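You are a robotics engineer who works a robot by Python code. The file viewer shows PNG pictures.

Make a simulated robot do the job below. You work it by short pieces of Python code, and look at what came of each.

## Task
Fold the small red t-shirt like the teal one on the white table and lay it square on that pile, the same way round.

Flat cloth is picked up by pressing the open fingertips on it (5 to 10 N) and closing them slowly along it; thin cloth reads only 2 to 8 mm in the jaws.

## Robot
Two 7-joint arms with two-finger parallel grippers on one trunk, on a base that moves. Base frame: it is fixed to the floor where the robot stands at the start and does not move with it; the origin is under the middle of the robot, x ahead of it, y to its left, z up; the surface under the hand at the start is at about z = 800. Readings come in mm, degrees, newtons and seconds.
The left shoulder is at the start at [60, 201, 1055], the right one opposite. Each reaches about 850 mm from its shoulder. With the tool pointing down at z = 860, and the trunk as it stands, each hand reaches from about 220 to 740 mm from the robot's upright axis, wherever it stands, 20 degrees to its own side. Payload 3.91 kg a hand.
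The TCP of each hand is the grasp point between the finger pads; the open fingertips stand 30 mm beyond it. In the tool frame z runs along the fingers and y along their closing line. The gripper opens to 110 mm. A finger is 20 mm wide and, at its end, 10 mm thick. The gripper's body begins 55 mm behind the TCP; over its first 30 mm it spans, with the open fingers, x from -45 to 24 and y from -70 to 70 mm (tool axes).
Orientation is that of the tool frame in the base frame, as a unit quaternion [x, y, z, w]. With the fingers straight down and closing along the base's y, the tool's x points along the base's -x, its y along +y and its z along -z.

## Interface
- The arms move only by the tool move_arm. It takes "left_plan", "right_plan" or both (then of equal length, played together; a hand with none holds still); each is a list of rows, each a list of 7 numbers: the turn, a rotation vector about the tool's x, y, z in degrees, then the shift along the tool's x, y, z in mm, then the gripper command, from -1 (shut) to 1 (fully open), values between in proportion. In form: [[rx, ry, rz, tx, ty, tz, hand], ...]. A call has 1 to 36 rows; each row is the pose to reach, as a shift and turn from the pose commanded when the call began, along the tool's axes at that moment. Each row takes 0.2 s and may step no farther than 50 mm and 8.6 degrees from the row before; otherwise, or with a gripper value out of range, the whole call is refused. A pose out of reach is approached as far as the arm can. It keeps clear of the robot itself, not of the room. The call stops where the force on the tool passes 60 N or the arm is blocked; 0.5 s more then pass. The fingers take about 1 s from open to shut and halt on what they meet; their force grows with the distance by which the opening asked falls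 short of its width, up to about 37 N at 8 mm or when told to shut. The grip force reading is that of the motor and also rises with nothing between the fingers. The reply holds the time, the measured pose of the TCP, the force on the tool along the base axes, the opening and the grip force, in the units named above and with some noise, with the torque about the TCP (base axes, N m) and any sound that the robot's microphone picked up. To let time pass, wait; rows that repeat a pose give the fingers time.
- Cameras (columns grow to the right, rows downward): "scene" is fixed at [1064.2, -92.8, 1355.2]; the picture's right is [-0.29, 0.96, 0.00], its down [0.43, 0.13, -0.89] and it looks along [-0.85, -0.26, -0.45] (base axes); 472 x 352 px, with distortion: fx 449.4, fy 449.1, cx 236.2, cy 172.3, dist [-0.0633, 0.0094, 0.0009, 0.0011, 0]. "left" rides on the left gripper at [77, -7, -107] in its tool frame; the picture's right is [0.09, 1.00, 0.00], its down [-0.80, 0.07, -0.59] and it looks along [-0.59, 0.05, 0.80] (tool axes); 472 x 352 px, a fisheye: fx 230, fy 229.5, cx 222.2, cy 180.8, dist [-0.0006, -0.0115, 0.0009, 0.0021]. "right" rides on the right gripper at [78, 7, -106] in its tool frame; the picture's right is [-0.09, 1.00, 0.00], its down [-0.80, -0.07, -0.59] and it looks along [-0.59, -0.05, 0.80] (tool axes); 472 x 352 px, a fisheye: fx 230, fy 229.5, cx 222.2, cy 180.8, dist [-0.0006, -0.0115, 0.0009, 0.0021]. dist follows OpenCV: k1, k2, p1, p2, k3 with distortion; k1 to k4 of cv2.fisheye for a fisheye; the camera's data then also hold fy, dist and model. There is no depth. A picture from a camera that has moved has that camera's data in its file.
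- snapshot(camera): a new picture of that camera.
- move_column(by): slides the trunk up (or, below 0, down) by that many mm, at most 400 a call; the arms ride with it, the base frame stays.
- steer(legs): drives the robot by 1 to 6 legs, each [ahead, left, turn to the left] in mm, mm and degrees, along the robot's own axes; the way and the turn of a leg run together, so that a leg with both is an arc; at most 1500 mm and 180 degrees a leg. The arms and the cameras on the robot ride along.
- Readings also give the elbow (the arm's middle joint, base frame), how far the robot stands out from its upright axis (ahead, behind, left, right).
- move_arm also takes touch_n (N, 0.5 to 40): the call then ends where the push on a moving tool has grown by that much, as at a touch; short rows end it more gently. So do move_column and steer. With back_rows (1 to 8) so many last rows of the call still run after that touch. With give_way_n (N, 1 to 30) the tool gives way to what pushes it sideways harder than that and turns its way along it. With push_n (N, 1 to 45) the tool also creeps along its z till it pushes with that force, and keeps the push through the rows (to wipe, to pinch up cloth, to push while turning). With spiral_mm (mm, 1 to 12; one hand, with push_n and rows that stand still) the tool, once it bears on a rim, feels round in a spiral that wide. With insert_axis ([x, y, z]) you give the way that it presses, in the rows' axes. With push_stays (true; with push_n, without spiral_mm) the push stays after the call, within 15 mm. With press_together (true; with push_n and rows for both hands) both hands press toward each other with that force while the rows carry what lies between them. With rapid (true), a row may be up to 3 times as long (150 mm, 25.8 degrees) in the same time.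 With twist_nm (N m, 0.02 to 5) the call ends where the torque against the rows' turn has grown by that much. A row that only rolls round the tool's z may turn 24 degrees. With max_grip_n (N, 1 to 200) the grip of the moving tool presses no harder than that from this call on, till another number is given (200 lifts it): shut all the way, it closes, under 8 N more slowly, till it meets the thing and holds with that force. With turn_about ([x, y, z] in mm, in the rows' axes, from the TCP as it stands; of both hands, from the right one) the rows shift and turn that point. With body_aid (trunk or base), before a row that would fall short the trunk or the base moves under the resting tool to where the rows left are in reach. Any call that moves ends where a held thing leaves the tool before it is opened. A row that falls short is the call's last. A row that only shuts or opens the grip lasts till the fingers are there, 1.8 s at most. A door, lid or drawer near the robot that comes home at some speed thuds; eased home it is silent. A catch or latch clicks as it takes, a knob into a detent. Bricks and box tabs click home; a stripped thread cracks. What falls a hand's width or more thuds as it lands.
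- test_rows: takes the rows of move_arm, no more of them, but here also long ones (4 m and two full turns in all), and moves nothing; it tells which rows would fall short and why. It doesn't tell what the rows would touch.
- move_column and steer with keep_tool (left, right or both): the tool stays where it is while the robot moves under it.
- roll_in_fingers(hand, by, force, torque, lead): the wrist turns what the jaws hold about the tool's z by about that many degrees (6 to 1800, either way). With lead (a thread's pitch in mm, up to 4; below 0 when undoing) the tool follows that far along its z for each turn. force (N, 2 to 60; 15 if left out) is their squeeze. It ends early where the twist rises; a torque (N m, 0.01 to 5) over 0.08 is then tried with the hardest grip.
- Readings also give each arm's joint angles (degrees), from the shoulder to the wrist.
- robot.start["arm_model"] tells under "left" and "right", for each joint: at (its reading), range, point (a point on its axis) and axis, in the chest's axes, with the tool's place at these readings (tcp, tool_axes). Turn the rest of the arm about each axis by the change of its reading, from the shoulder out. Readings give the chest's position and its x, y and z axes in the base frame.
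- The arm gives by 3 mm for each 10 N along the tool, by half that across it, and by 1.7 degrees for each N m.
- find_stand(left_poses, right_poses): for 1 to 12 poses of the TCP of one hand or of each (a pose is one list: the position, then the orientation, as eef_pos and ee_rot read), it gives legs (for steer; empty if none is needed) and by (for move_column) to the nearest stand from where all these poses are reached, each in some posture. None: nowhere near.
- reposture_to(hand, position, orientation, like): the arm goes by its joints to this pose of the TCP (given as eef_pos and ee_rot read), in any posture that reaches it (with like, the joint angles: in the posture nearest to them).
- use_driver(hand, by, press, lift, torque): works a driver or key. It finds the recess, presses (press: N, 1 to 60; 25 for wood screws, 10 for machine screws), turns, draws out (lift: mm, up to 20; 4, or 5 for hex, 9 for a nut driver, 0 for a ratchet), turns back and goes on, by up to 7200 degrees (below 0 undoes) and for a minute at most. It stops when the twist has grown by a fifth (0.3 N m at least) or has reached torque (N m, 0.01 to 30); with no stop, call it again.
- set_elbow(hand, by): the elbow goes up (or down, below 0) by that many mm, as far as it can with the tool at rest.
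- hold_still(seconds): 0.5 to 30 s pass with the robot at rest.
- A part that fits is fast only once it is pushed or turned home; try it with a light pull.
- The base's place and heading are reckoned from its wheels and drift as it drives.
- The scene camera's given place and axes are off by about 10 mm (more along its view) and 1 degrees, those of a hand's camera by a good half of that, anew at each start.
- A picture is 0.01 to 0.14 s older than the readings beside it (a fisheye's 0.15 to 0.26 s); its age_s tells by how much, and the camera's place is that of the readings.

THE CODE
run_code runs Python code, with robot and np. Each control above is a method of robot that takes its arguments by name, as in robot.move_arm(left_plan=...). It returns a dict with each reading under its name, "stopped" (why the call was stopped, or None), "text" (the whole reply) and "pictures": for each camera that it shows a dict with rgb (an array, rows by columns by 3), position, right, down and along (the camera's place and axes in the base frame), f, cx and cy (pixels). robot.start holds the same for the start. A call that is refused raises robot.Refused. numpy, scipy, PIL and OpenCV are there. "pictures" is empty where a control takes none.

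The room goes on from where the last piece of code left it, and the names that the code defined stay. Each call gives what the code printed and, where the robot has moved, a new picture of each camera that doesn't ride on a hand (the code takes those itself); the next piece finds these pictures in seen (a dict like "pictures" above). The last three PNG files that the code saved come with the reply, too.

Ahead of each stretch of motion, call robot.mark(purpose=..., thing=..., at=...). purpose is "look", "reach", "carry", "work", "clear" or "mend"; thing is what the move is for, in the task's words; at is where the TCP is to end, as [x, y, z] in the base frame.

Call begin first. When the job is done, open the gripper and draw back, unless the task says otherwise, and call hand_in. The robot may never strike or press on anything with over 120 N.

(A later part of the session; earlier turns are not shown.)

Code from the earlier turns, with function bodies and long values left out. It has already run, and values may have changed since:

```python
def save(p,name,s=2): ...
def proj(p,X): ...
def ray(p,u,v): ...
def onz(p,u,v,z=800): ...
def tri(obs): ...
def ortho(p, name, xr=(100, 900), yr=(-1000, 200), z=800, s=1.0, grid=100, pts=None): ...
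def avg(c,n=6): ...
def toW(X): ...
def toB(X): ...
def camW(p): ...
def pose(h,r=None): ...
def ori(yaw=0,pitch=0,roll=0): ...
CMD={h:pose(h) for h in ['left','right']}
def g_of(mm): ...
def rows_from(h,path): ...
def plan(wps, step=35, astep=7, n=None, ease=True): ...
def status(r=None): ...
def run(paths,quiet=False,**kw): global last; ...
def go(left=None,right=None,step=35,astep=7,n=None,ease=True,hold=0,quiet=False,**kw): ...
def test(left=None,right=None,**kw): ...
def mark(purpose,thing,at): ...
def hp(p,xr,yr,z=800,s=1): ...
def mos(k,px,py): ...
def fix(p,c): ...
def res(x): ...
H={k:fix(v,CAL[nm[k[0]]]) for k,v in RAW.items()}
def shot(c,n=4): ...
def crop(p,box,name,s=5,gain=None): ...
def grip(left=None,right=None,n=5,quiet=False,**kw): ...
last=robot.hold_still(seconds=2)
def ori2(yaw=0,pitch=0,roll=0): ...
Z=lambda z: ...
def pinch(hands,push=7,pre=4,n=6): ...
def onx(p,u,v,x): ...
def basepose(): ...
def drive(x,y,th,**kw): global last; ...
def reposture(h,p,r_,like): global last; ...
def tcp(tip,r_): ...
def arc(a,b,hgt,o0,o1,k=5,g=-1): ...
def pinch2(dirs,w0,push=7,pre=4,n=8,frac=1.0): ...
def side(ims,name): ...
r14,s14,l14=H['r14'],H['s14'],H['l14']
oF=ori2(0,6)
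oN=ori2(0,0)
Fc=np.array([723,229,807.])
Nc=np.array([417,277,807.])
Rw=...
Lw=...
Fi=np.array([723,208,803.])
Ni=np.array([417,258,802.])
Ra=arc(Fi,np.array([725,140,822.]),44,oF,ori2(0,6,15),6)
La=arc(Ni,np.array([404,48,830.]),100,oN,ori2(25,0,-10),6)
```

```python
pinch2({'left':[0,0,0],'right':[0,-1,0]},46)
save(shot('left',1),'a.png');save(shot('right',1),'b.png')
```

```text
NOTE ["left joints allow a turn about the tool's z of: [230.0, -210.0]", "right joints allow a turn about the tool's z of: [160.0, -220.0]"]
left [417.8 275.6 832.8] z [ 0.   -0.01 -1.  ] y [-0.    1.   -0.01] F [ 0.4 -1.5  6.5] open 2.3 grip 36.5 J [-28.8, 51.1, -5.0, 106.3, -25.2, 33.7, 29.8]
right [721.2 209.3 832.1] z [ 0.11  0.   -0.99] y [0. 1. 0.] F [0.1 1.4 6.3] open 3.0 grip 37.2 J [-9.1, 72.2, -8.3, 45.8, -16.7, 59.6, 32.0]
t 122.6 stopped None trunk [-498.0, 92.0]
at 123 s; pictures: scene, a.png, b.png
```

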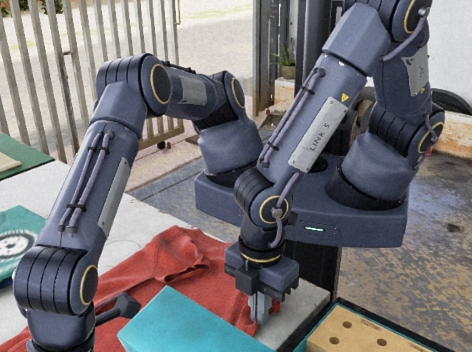

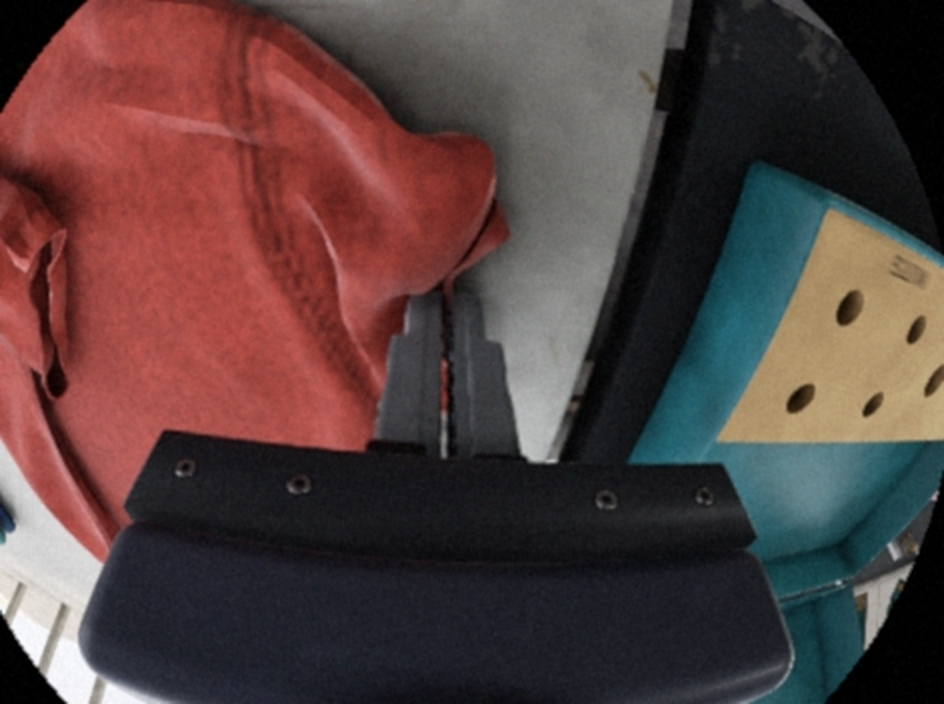

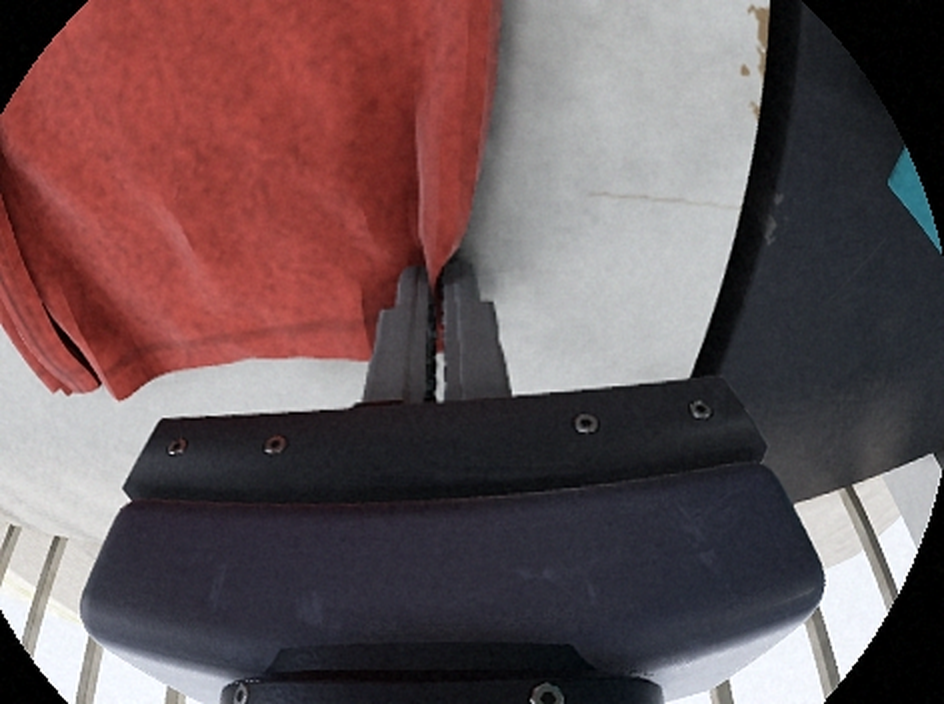

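```python
Fi=np.array([724,209,803.]); Ni=np.array([416,280,803.])
Ra=arc(Fi,np.array([725,140,822.]),42,oF,ori2(0,6,12),6); La=arc(Ni,np.array([404,50,835.]),104,oN,ori2(25,0,-8),6)
mark('work','red t-shirt: fold the left side in',La[-1][0])
go(left=La,right=Ra,step=20,hold=1)
H['s15']=shot('scene',2);H['l15']=shot('left',2);H['r15']=shot('right',2)
XR2=(270,780);YR2=(-80,280)
side([ortho(H[k],None,xr=XR2,yr=YR2,z=808,s=1.6,grid=50) for k in ('s15','l15','r15')],'a.png')
save(H['l15'],'b.png');crop(H['s15'],(0,170,330,352),'c.png',4,1.5)
```

```text
NOTE ["left joints allow a turn about the tool's z of: [280.0, -150.0]", "right joints allow a turn about the tool's z of: [170.0, -210.0]"]
left [404.   54.9 859.9] z [-0.   -0.13 -0.99] y [-0.42  0.9  -0.12] F [ 0.3  0.1 -0.1] open 2.3 grip 37.1 J [-52.3, 60.9, -1.7, 92.1, -7.5, 38.9, 65.4]
right [722.1 132.  847.9] z [ 0.1   0.2  -0.97] y [-0.02  0.98  0.2 ] F [-0.1 -0.3  0.3] open 3.0 grip 37.1 J [3.2, 60.1, -1.5, 60.6, -11.3, 50.0, 18.3]
t 127.5 stopped None trunk [-498.0, 92.0]
at 128 s; pictures: scene, a.png, b.png, c.png
```

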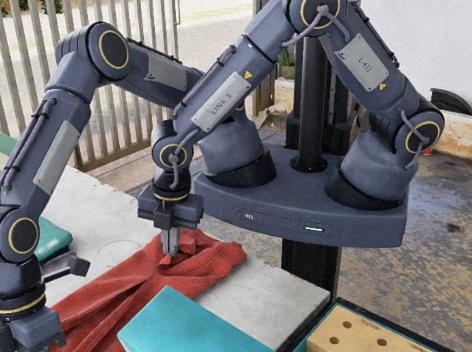

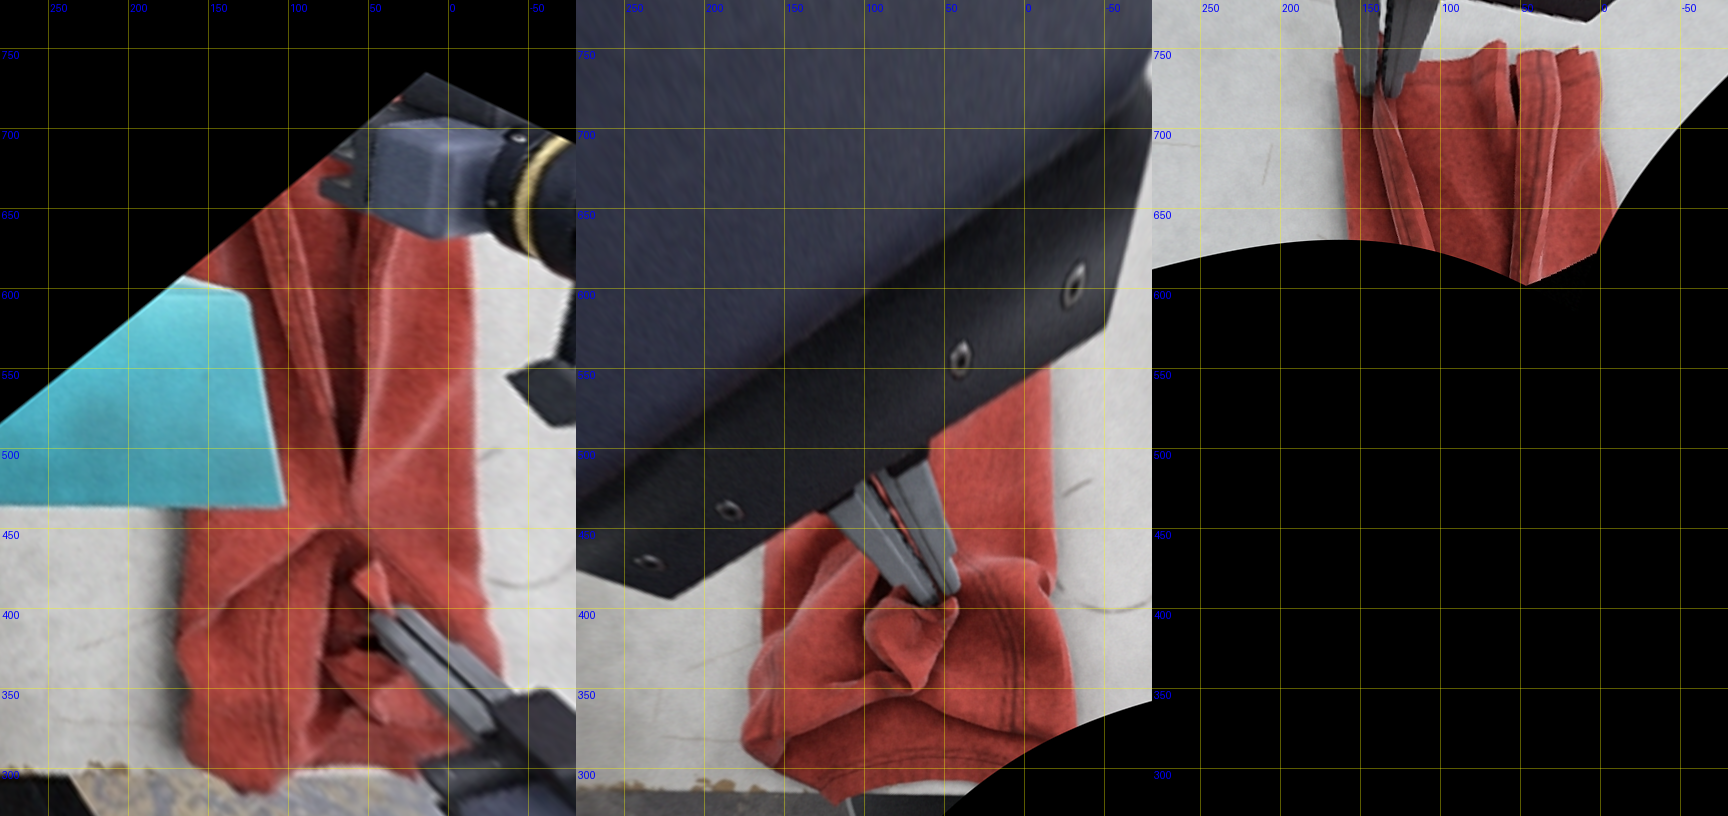

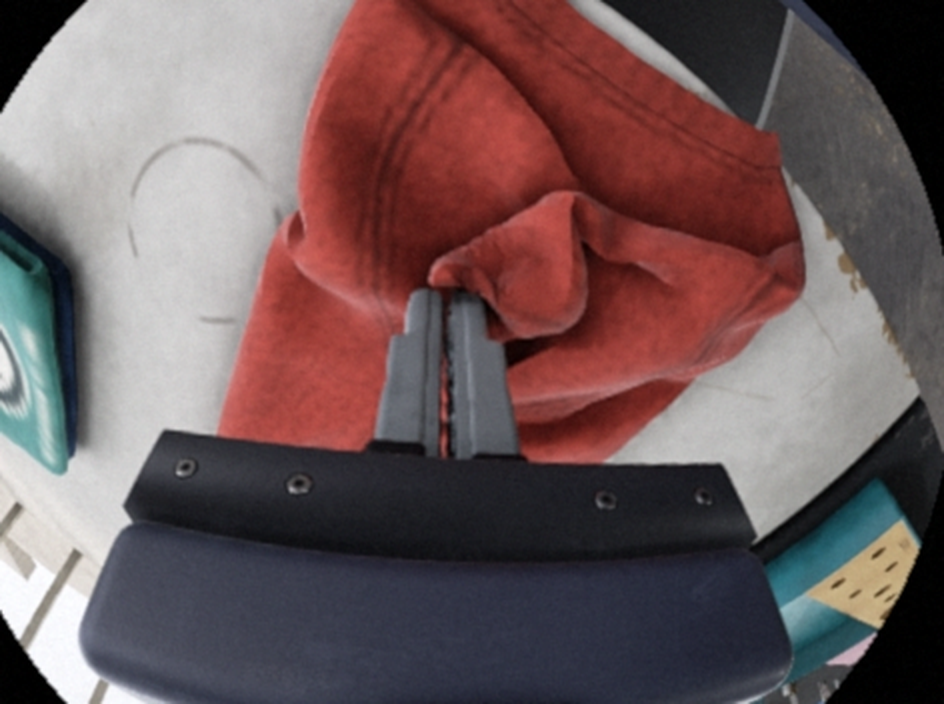

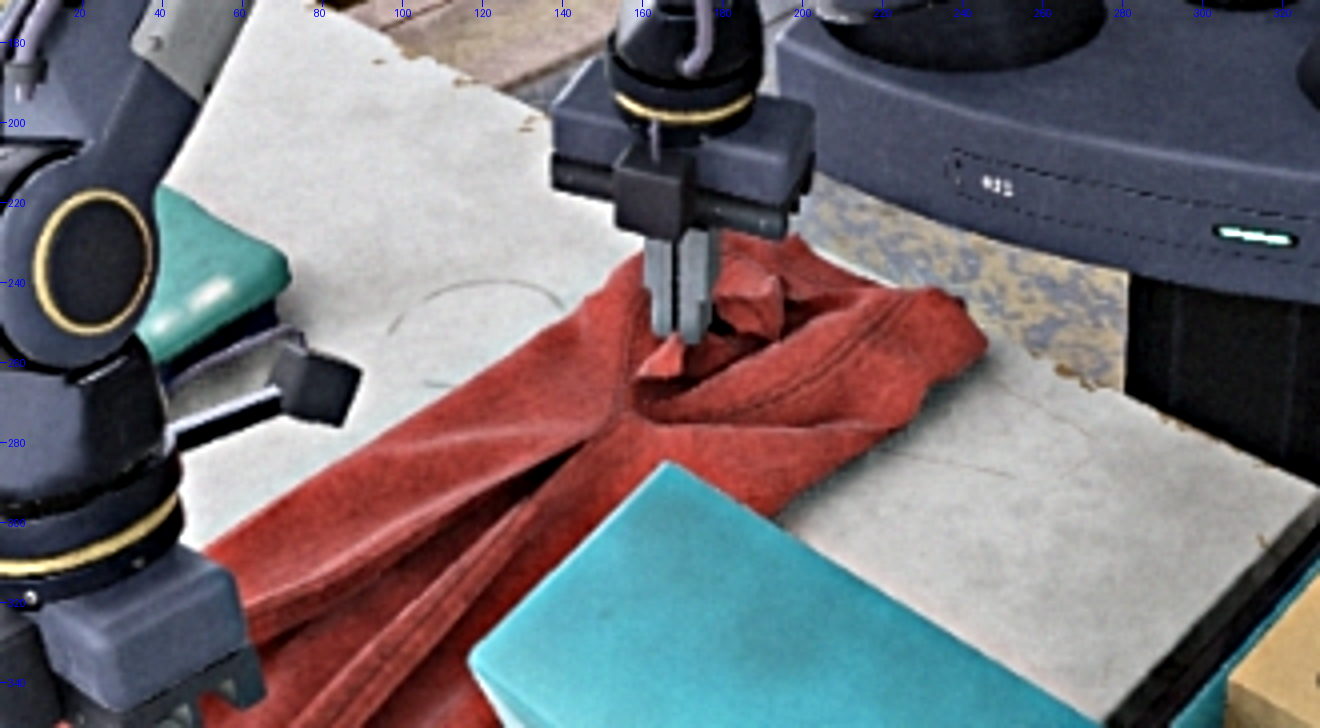

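```python
oF1=ori2(0,6,12); oN1=ori2(25,0,5)
mark('work','red t-shirt: fold the left side in',tcp([404,46,826],oN1))
go(left=[(tcp([404,46,826],oN1),oN1,-1)],right=[(tcp([725,143,816],oF1),oF1,-1)],n=3,quiet=True)
mark('clear','red t-shirt',[470,210,1060])
go(left=[(None,None,g_of(26))],right=[(None,None,g_of(26))],n=1,quiet=True)
Lw=[(tcp([408,36,850],oN1),oN1,g_of(30)),([415,70,950],ori2(20,0,0),g_of(50)),([430,200,1060],ori2(10,0),1)]
Rw=[(tcp([724,135,845],oF1),oF1,g_of(30)),([690,70,960],ori2(3,5,4),g_of(50)),([570,-50,1060],ori2(10,0),1)]
test(left=Lw,right=Rw)
go(left=Lw,right=Rw,step=25)
H['s16']=shot('scene',3);H['l16']=shot('left',4);H['r16']=shot('right',4)
side([ortho(H[k],None,xr=XR2,yr=YR2,z=812,s=1.6,grid=50) for k in ('s16','l16','r16')],'a.png')
crop(H['s16'],(0,200,280,352),'b.png',5,1.5)
```

```text
NOTE ["left joints allow a turn about the tool's z of: [280.0, -110.0]", "right joints allow a turn about the tool's z of: [70.0, -210.0]"]
NOTE ["left joints allow a turn about the tool's z of: [280.0, -110.0]", "right joints allow a turn about the tool's z of: [70.0, -210.0]"]
11 rows; every row is in reach
NOTE ["left joints allow a turn about the tool's z of: [240.0, -190.0]", "right joints allow a turn about the tool's z of: [210.0, -180.0]"]
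left [ 430.1  199.5 1056.5] z [-0.  0. -1.] y [-0.18  0.98  0.  ] F [-0.1 -0.2 -0.1] open 109.8 grip 0.0 J [-45.7, 35.2, -4.2, 87.4, -13.2, 71.7, 39.9]
right [ 570.7  -51.  1057.2] z [-0. -0. -1.] y [-0.17  0.98 -0.  ] F [ 0.5 -0.1  0.4] open 109.8 grip 0.0 J [2.4, 16.5, -6.7, 88.8, -18.9, 72.7, 4.5]
t 133.7 stopped None trunk [-498.0, 92.0]
at 134 s; pictures: scene, a.png, b.png
```

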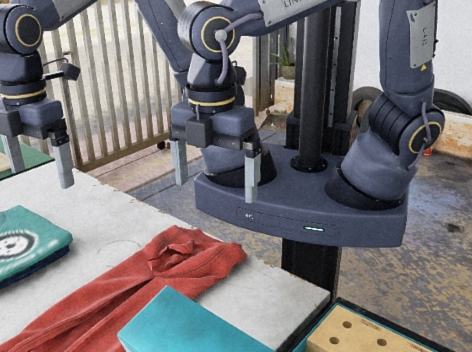

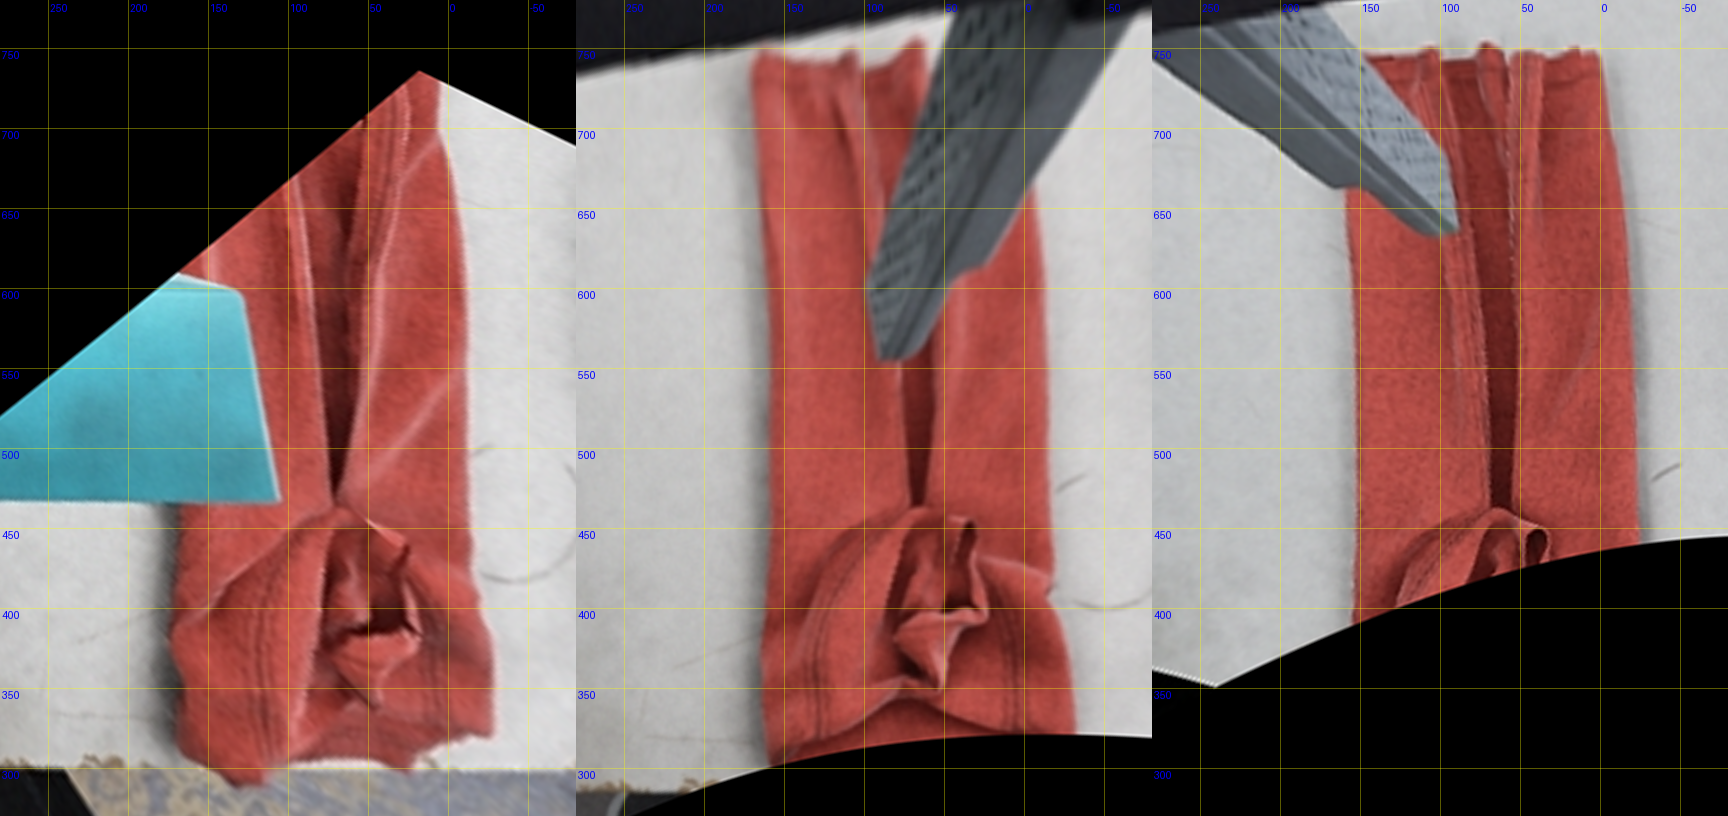

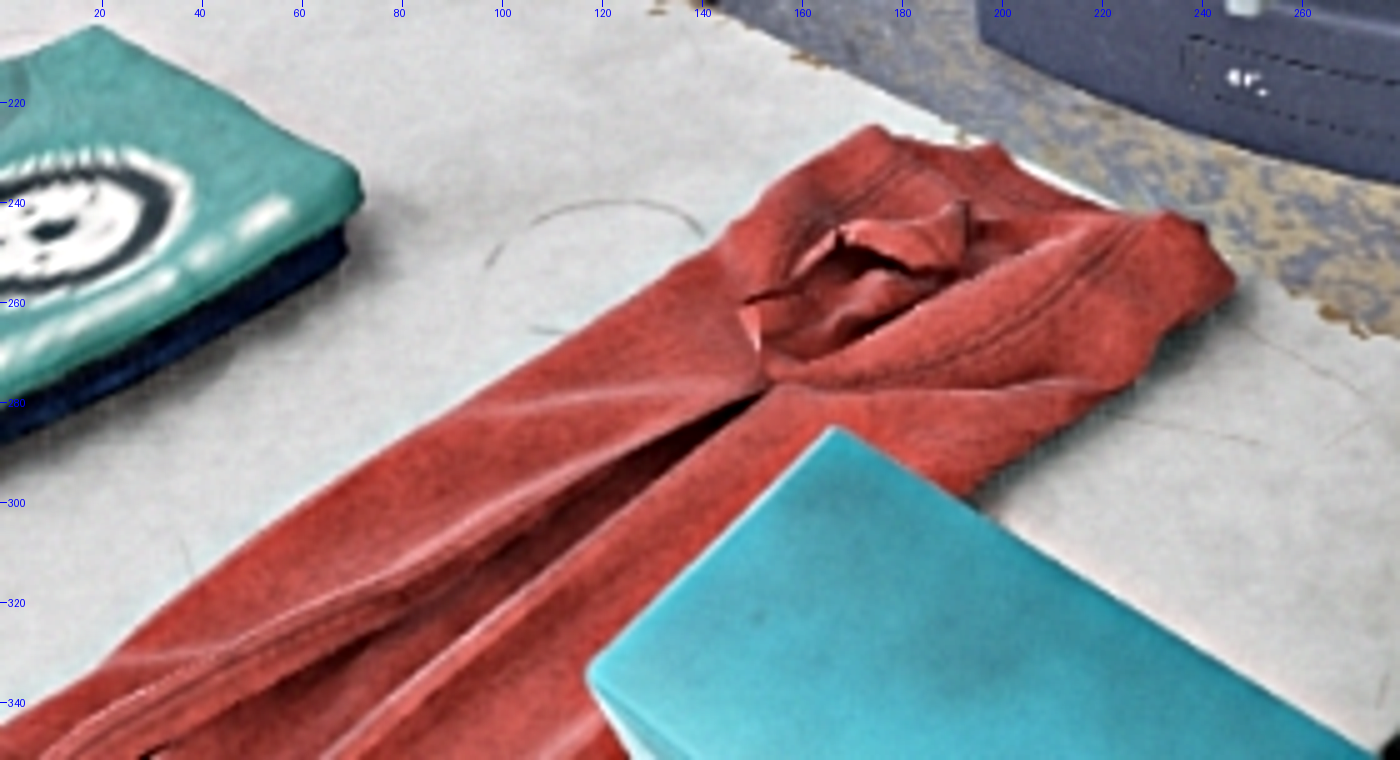

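```python
side([crop(H['l16'],(110,0,220,100),None,7,1.8),crop(H['s16'],(135,220,235,300),None,7,1.8)],'a.png')
l16,s16=H['l16'],H['s16']
```

```text
at 134 s; pictures: a.png
```

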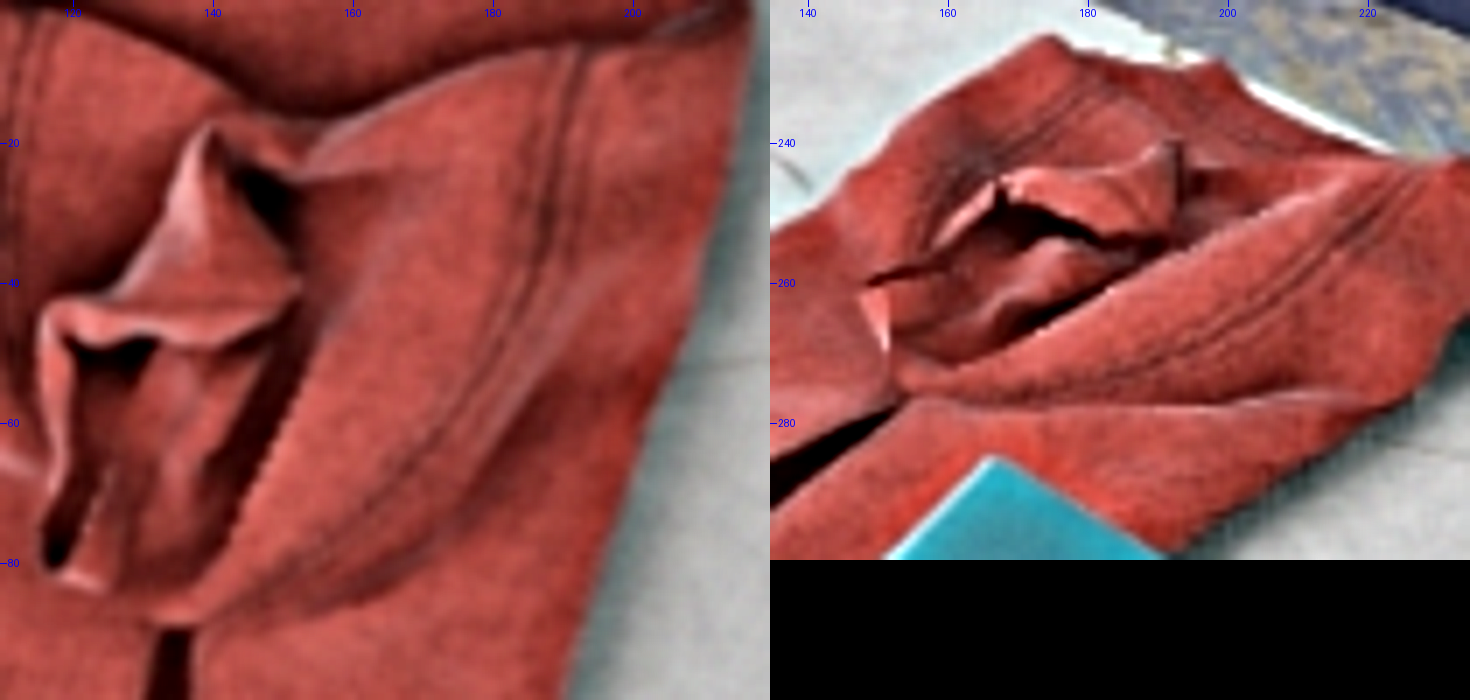

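```python
for n_,a,b in [('corner',(151,41),(191,253)),('peak',(140,18),(193,240)),('ridge end',(117,45),(168,246)),('low corner',(117,81),(148,260)),('armpit',(134,89),(153,277)),('mid',(137,48),(181,253)),('seam top',(194,7),(227,243))]:
    X,e=tri([(l16,*a),(s16,*b)]); print(n_,X.round(),e)
mark('reach','red t-shirt left sleeve corner',[392,80,925])
go(left=[([392,85,925],ori2(-75,0),g_of(36))],step=28)
H['l17']=shot('left',4); crop(H['l17'],(120,20,340,220),'a.png',5,1.6)
ortho(H['l17'],'b.png',xr=(290,490),yr=(-40,180),z=825,s=4,grid=25)
```

```text
corner [381.  84. 822.] [1.0, 1.0]
peak [349.  59. 824.] [0.0, 0.0]
ridge end [393.  31. 823.] [1.2, 1.2]
low corner [451.  39. 826.] [0.2, 0.2]
armpit [464.  65. 807.] [0.9, 0.9]
mid [393.  66. 822.] [2.9, 2.9]
seam top [323. 131. 834.] [2.4, 2.4]
NOTE ["left joints allow a turn about the tool's z of: [180.0, -250.0]"]
left [392.   84.7 920.8] z [-0.    0.01 -1.  ] y [0.97 0.26 0.  ] F [ 0.  -0.3 -0.1] open 36.1 grip 0.0 J [-43.4, 53.8, 14.7, 93.1, -29.6, 55.5, -17.5]
right [ 570.7  -51.  1057.2] z [-0. -0. -1.] y [-0.17  0.98 -0.  ] F [ 0.5 -0.2  0.1] open 109.8 grip 0.1 J [2.4, 16.5, -6.7, 88.9, -19.0, 72.7, 4.6]
t 136.9 stopped None trunk [-498.0, 92.0]
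at 137 s; pictures: scene, a.png, b.png
```

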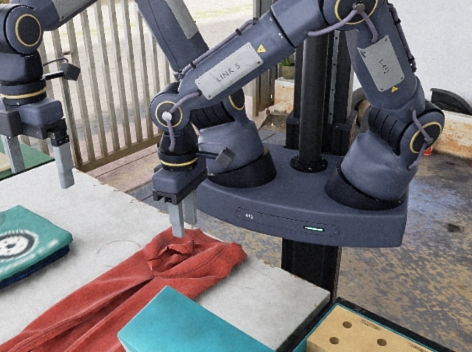

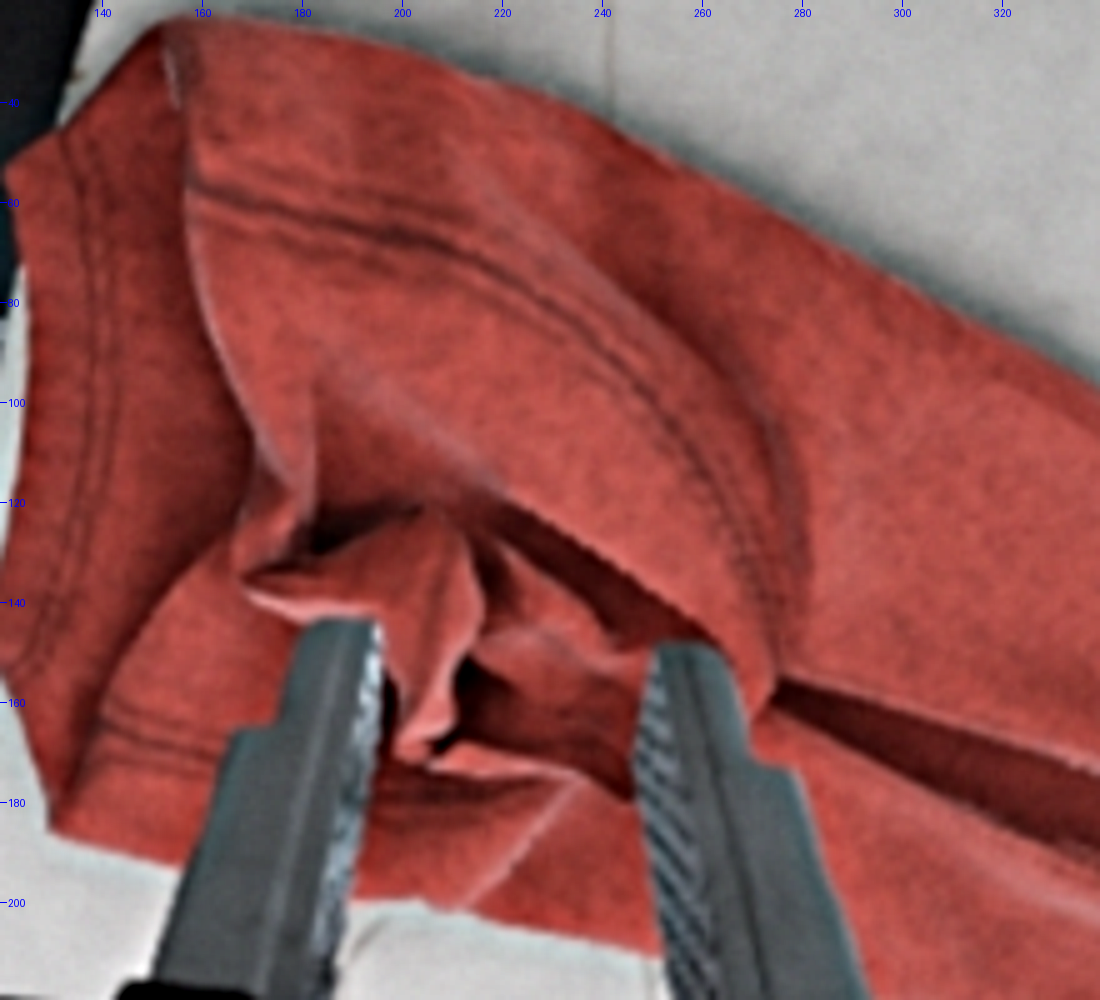

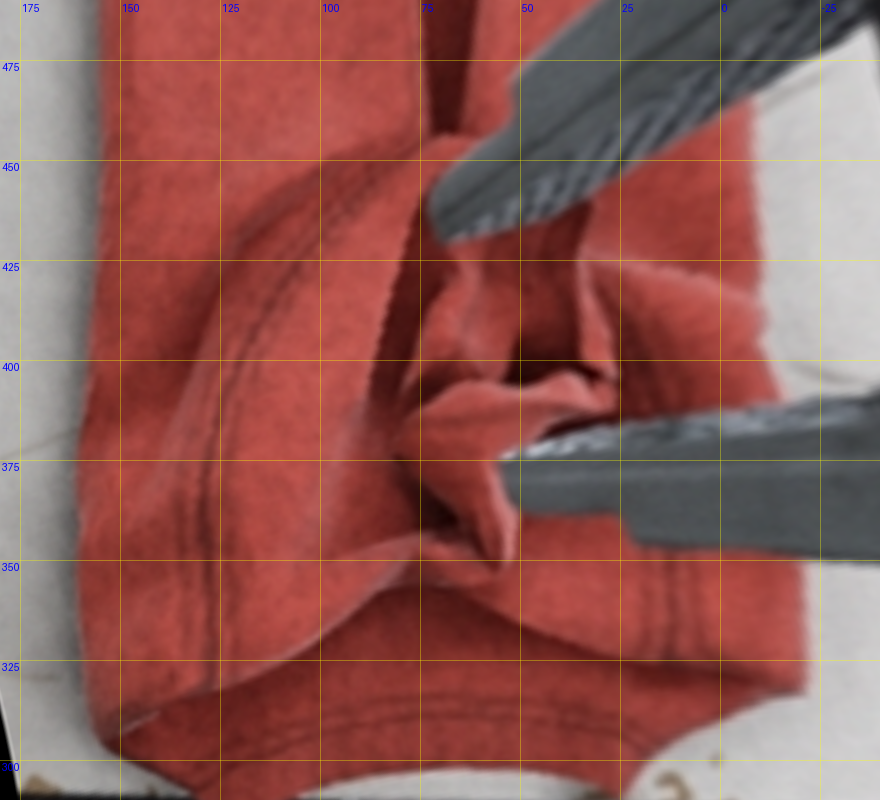

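```python
o=ori2(-85,0)
mark('reach','red t-shirt left sleeve corner',tcp([381,73,815],o))
go(left=[(tcp([381,73,850],o),o,g_of(32)),(tcp([381,73,815],o),o,g_of(32))],step=20,quiet=True)
a=crop(shot('left',1),(120,20,340,220),None,3,1.3)
go(left=[(None,None,-1)],n=1)
side([a,crop(shot('left',1),(120,20,340,220),None,3,1.3)],'a.png')
```

```text
NOTE ["left joints allow a turn about the tool's z of: [170.0, -260.0]"]
NOTE ["left joints allow a turn about the tool's z of: [170.0, -260.0]"]
left [381.3  74.  840.3] z [-0.01  0.01 -1.  ] y [ 1.    0.09 -0.  ] F [0.1 0.  0.4] open 4.9 grip 9.0 J [-43.6, 63.3, 13.1, 95.0, -35.6, 45.2, -21.0]
right [ 570.8  -50.9 1057.2] z [-0. -0. -1.] y [-0.17  0.98 -0.  ] F [ 0.7 -0.1  0.2] open 109.8 grip 0.1 J [2.4, 16.5, -6.7, 88.9, -19.0, 72.7, 4.6]
t 144.0 stopped None trunk [-498.0, 92.0]
at 144 s; pictures: scene, a.png
```

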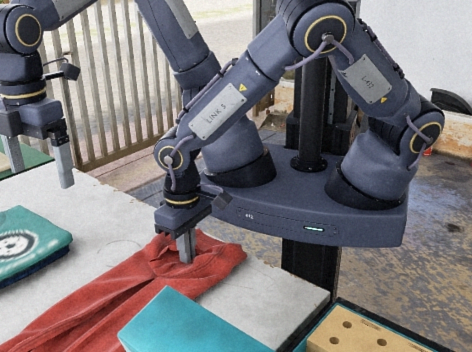

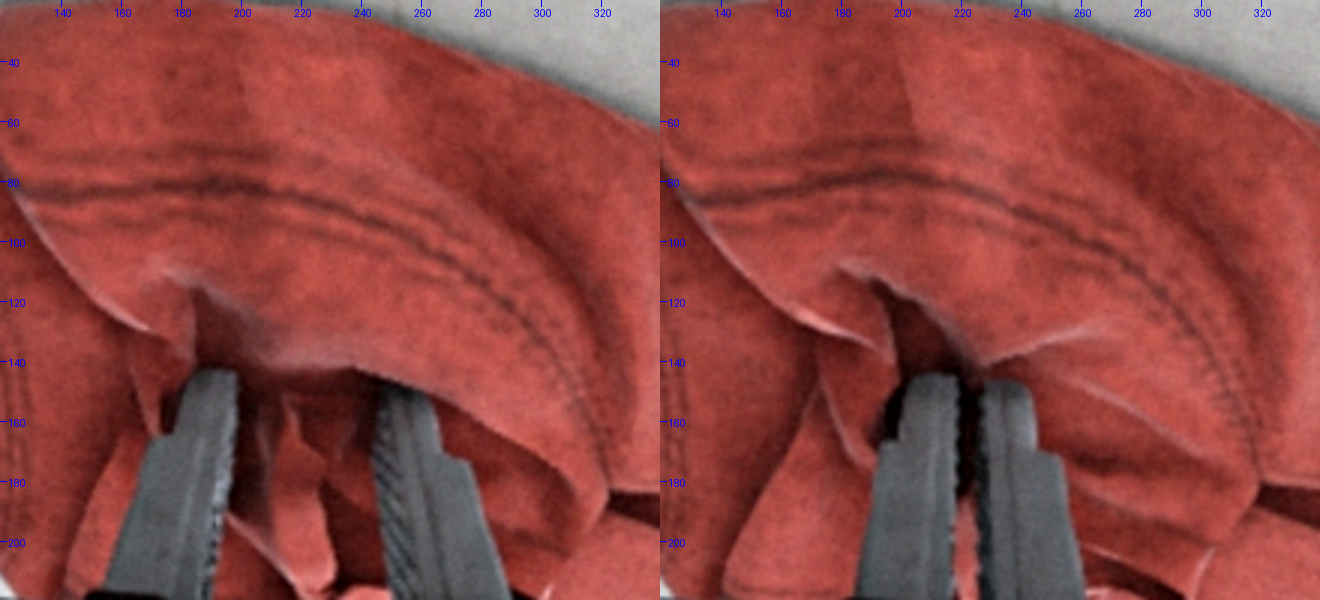

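```python
def sync():
    for h in CMD:
        if np.linalg.norm(last[h+'_contact_force'])<2.5: CMD[h]=pose(h)
sync()
mark('work','red t-shirt: smooth the left sleeve',[378,55,868])
go(left=[([380,70,858],o,-1),([378,55,868],o,-1)],n=4)
side([crop(shot('left',2),(100,10,360,220),None,3,1.3),crop(shot('scene',2),(120,200,260,310),None,6,1.5)],'a.png')
```

```text
NOTE ["left joints allow a turn about the tool's z of: [170.0, -250.0]"]
left [377.2  55.4 868.5] z [ 0.  0. -1.] y [1.   0.09 0.  ] F [ 0.4 -0.1 -0.3] open 4.9 grip 9.0 J [-45.4, 61.1, 15.1, 93.5, -33.8, 48.7, -20.7]
right [ 570.8  -51.1 1057.2] z [-0. -0. -1.] y [-0.17  0.98 -0.  ] F [ 0.6 -0.3  0.1] open 109.8 grip 0.0 J [2.4, 16.5, -6.7, 88.8, -19.0, 72.7, 4.6]
t 145.2 stopped None trunk [-498.0, 92.0]
at 145 s; pictures: scene, a.png
```

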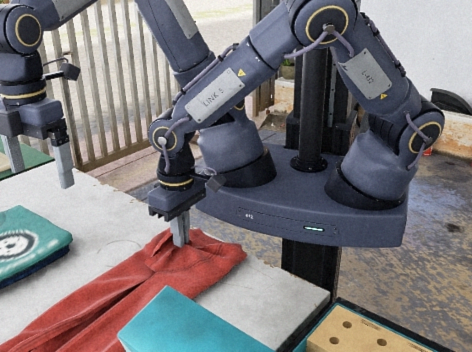

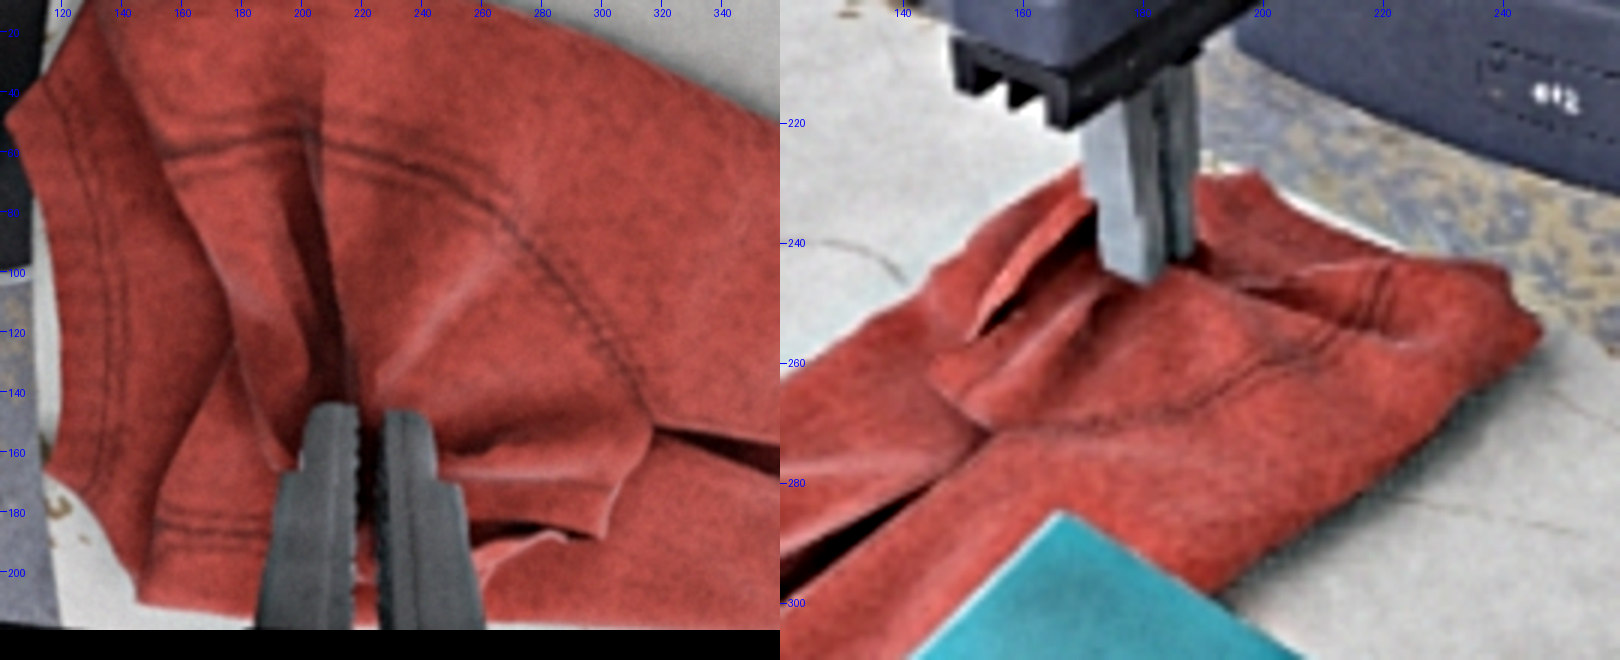

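```python
go(left=[([377,52,853],o,-1)],n=2,quiet=True)
mark('clear','red t-shirt left sleeve',[385,85,925])
go(left=[(None,None,g_of(28))],n=1,quiet=True)
go(left=[([377,52,880],o,g_of(28)),([385,75,925],o,g_of(28))],step=22)
H['l18']=shot('left',3);H['s18']=shot('scene',3)
side([crop(H['l18'],(100,10,360,220),None,3,1.3),crop(H['s18'],(120,200,260,310),None,6,1.5)],'a.png')
ortho(H['l18'],'b.png',xr=(290,490),yr=(-40,180),z=822,s=4,grid=25)
```

```text
NOTE ["left joints allow a turn about the tool's z of: [170.0, -250.0]"]
NOTE ["left joints allow a turn about the tool's z of: [170.0, -250.0]"]
NOTE ["left joints allow a turn about the tool's z of: [170.0, -250.0]"]
left [384.2  75.3 925.2] z [ 0. -0. -1.] y [1.   0.09 0.  ] F [ 0.2 -0.1 -0.2] open 27.7 grip 0.0 J [-42.9, 53.6, 17.5, 93.6, -31.0, 55.8, -24.9]
right [ 570.8  -50.8 1057.2] z [-0. -0. -1.] y [-0.17  0.98 -0.  ] F [ 0.6 -0.2 -0.1] open 109.8 grip 0.1 J [2.4, 16.5, -6.7, 88.8, -18.9, 72.7, 4.5]
t 148.3 stopped None trunk [-498.0, 92.0]
at 148 s; pictures: scene, a.png, b.png
```

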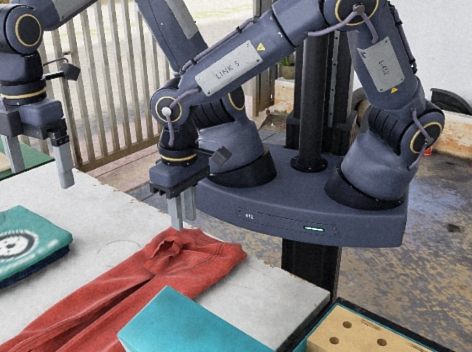

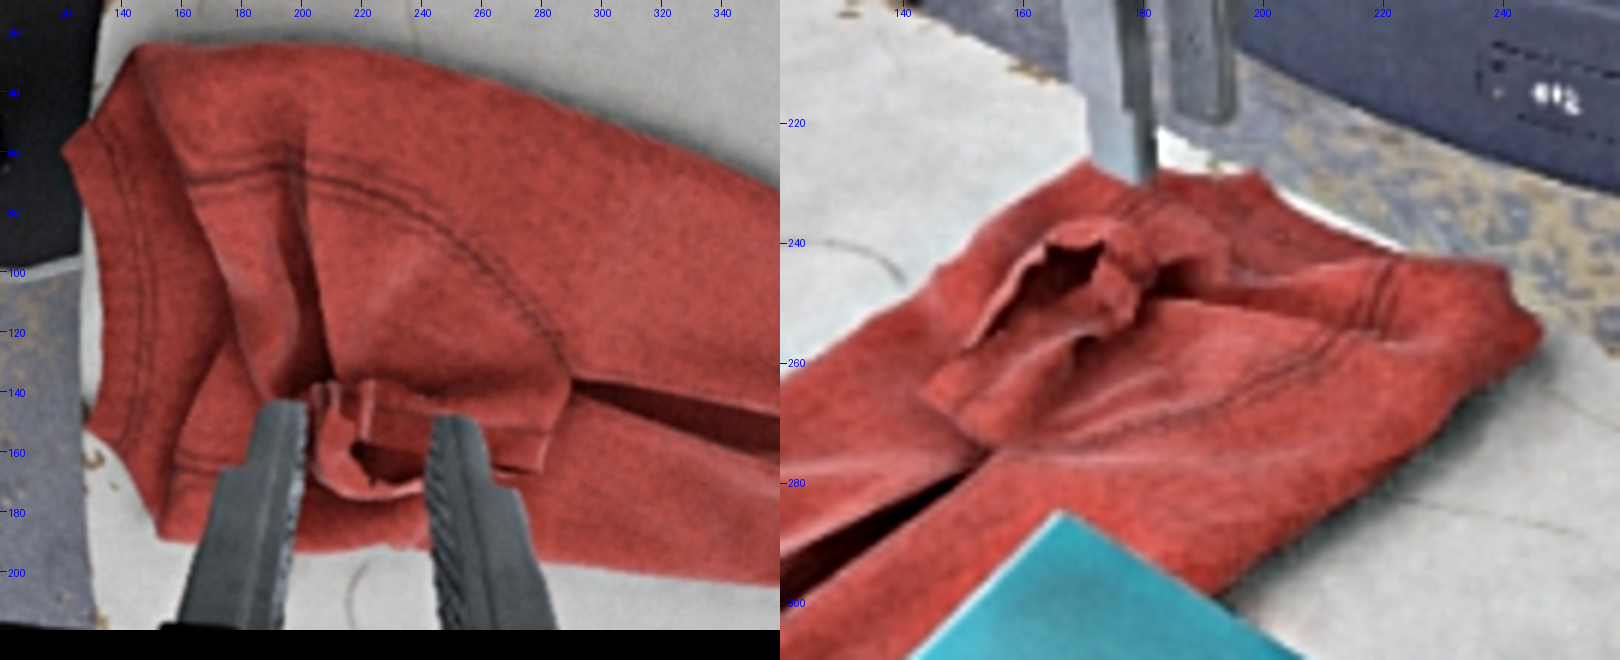

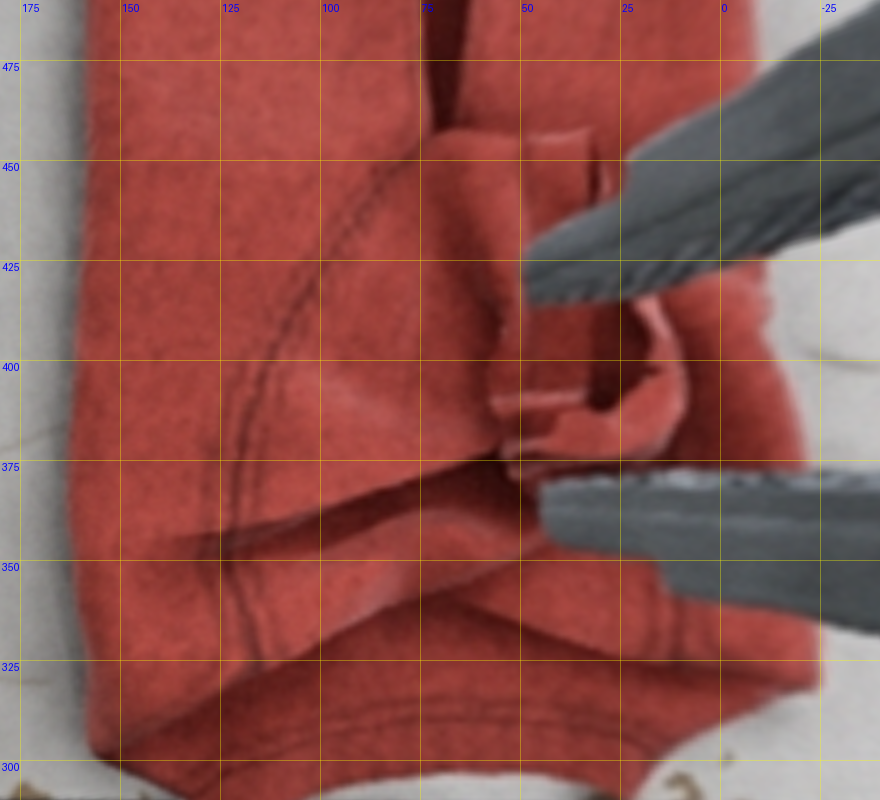

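```python
sync()
mark('work','red t-shirt: smooth the left sleeve',[383,-5,856])
g=g_of(13)
go(left=[([386,85,875],o,g),([386,76,850],o,g),([385,40,849],o,g),([383,2,851],o,g),([383,-12,872],o,g),([390,20,930],o,g),([400,75,960],o,g_of(50))],step=16)
H['l19']=shot('left',3);H['s19']=shot('scene',3)
side([crop(H['l19'],(100,10,360,220),None,3,1.3),crop(H['s19'],(120,200,260,310),None,6,1.5)],'a.png')
ortho(H['l19'],'b.png',xr=(270,490),yr=(-60,180),z=818,s=4,grid=25)
```

```text
NOTE ["left joints allow a turn about the tool's z of: [160.0, -250.0]"]
left [399.6  74.8 960.4] z [-0. -0. -1.] y [ 1.    0.09 -0.  ] F [ 0.1  0.  -0.3] open 50.2 grip 0.1 J [-41.5, 52.0, 19.9, 88.6, -30.0, 62.5, -27.5]
right [ 570.7  -51.  1057.2] z [-0. -0. -1.] y [-0.17  0.98 -0.  ] F [ 0.7 -0.3  0.1] open 109.8 grip 0.0 J [2.4, 16.4, -6.7, 88.8, -18.9, 72.7, 4.5]
t 153.0 stopped None trunk [-498.0, 92.0]
at 153 s; pictures: scene, a.png, b.png
```

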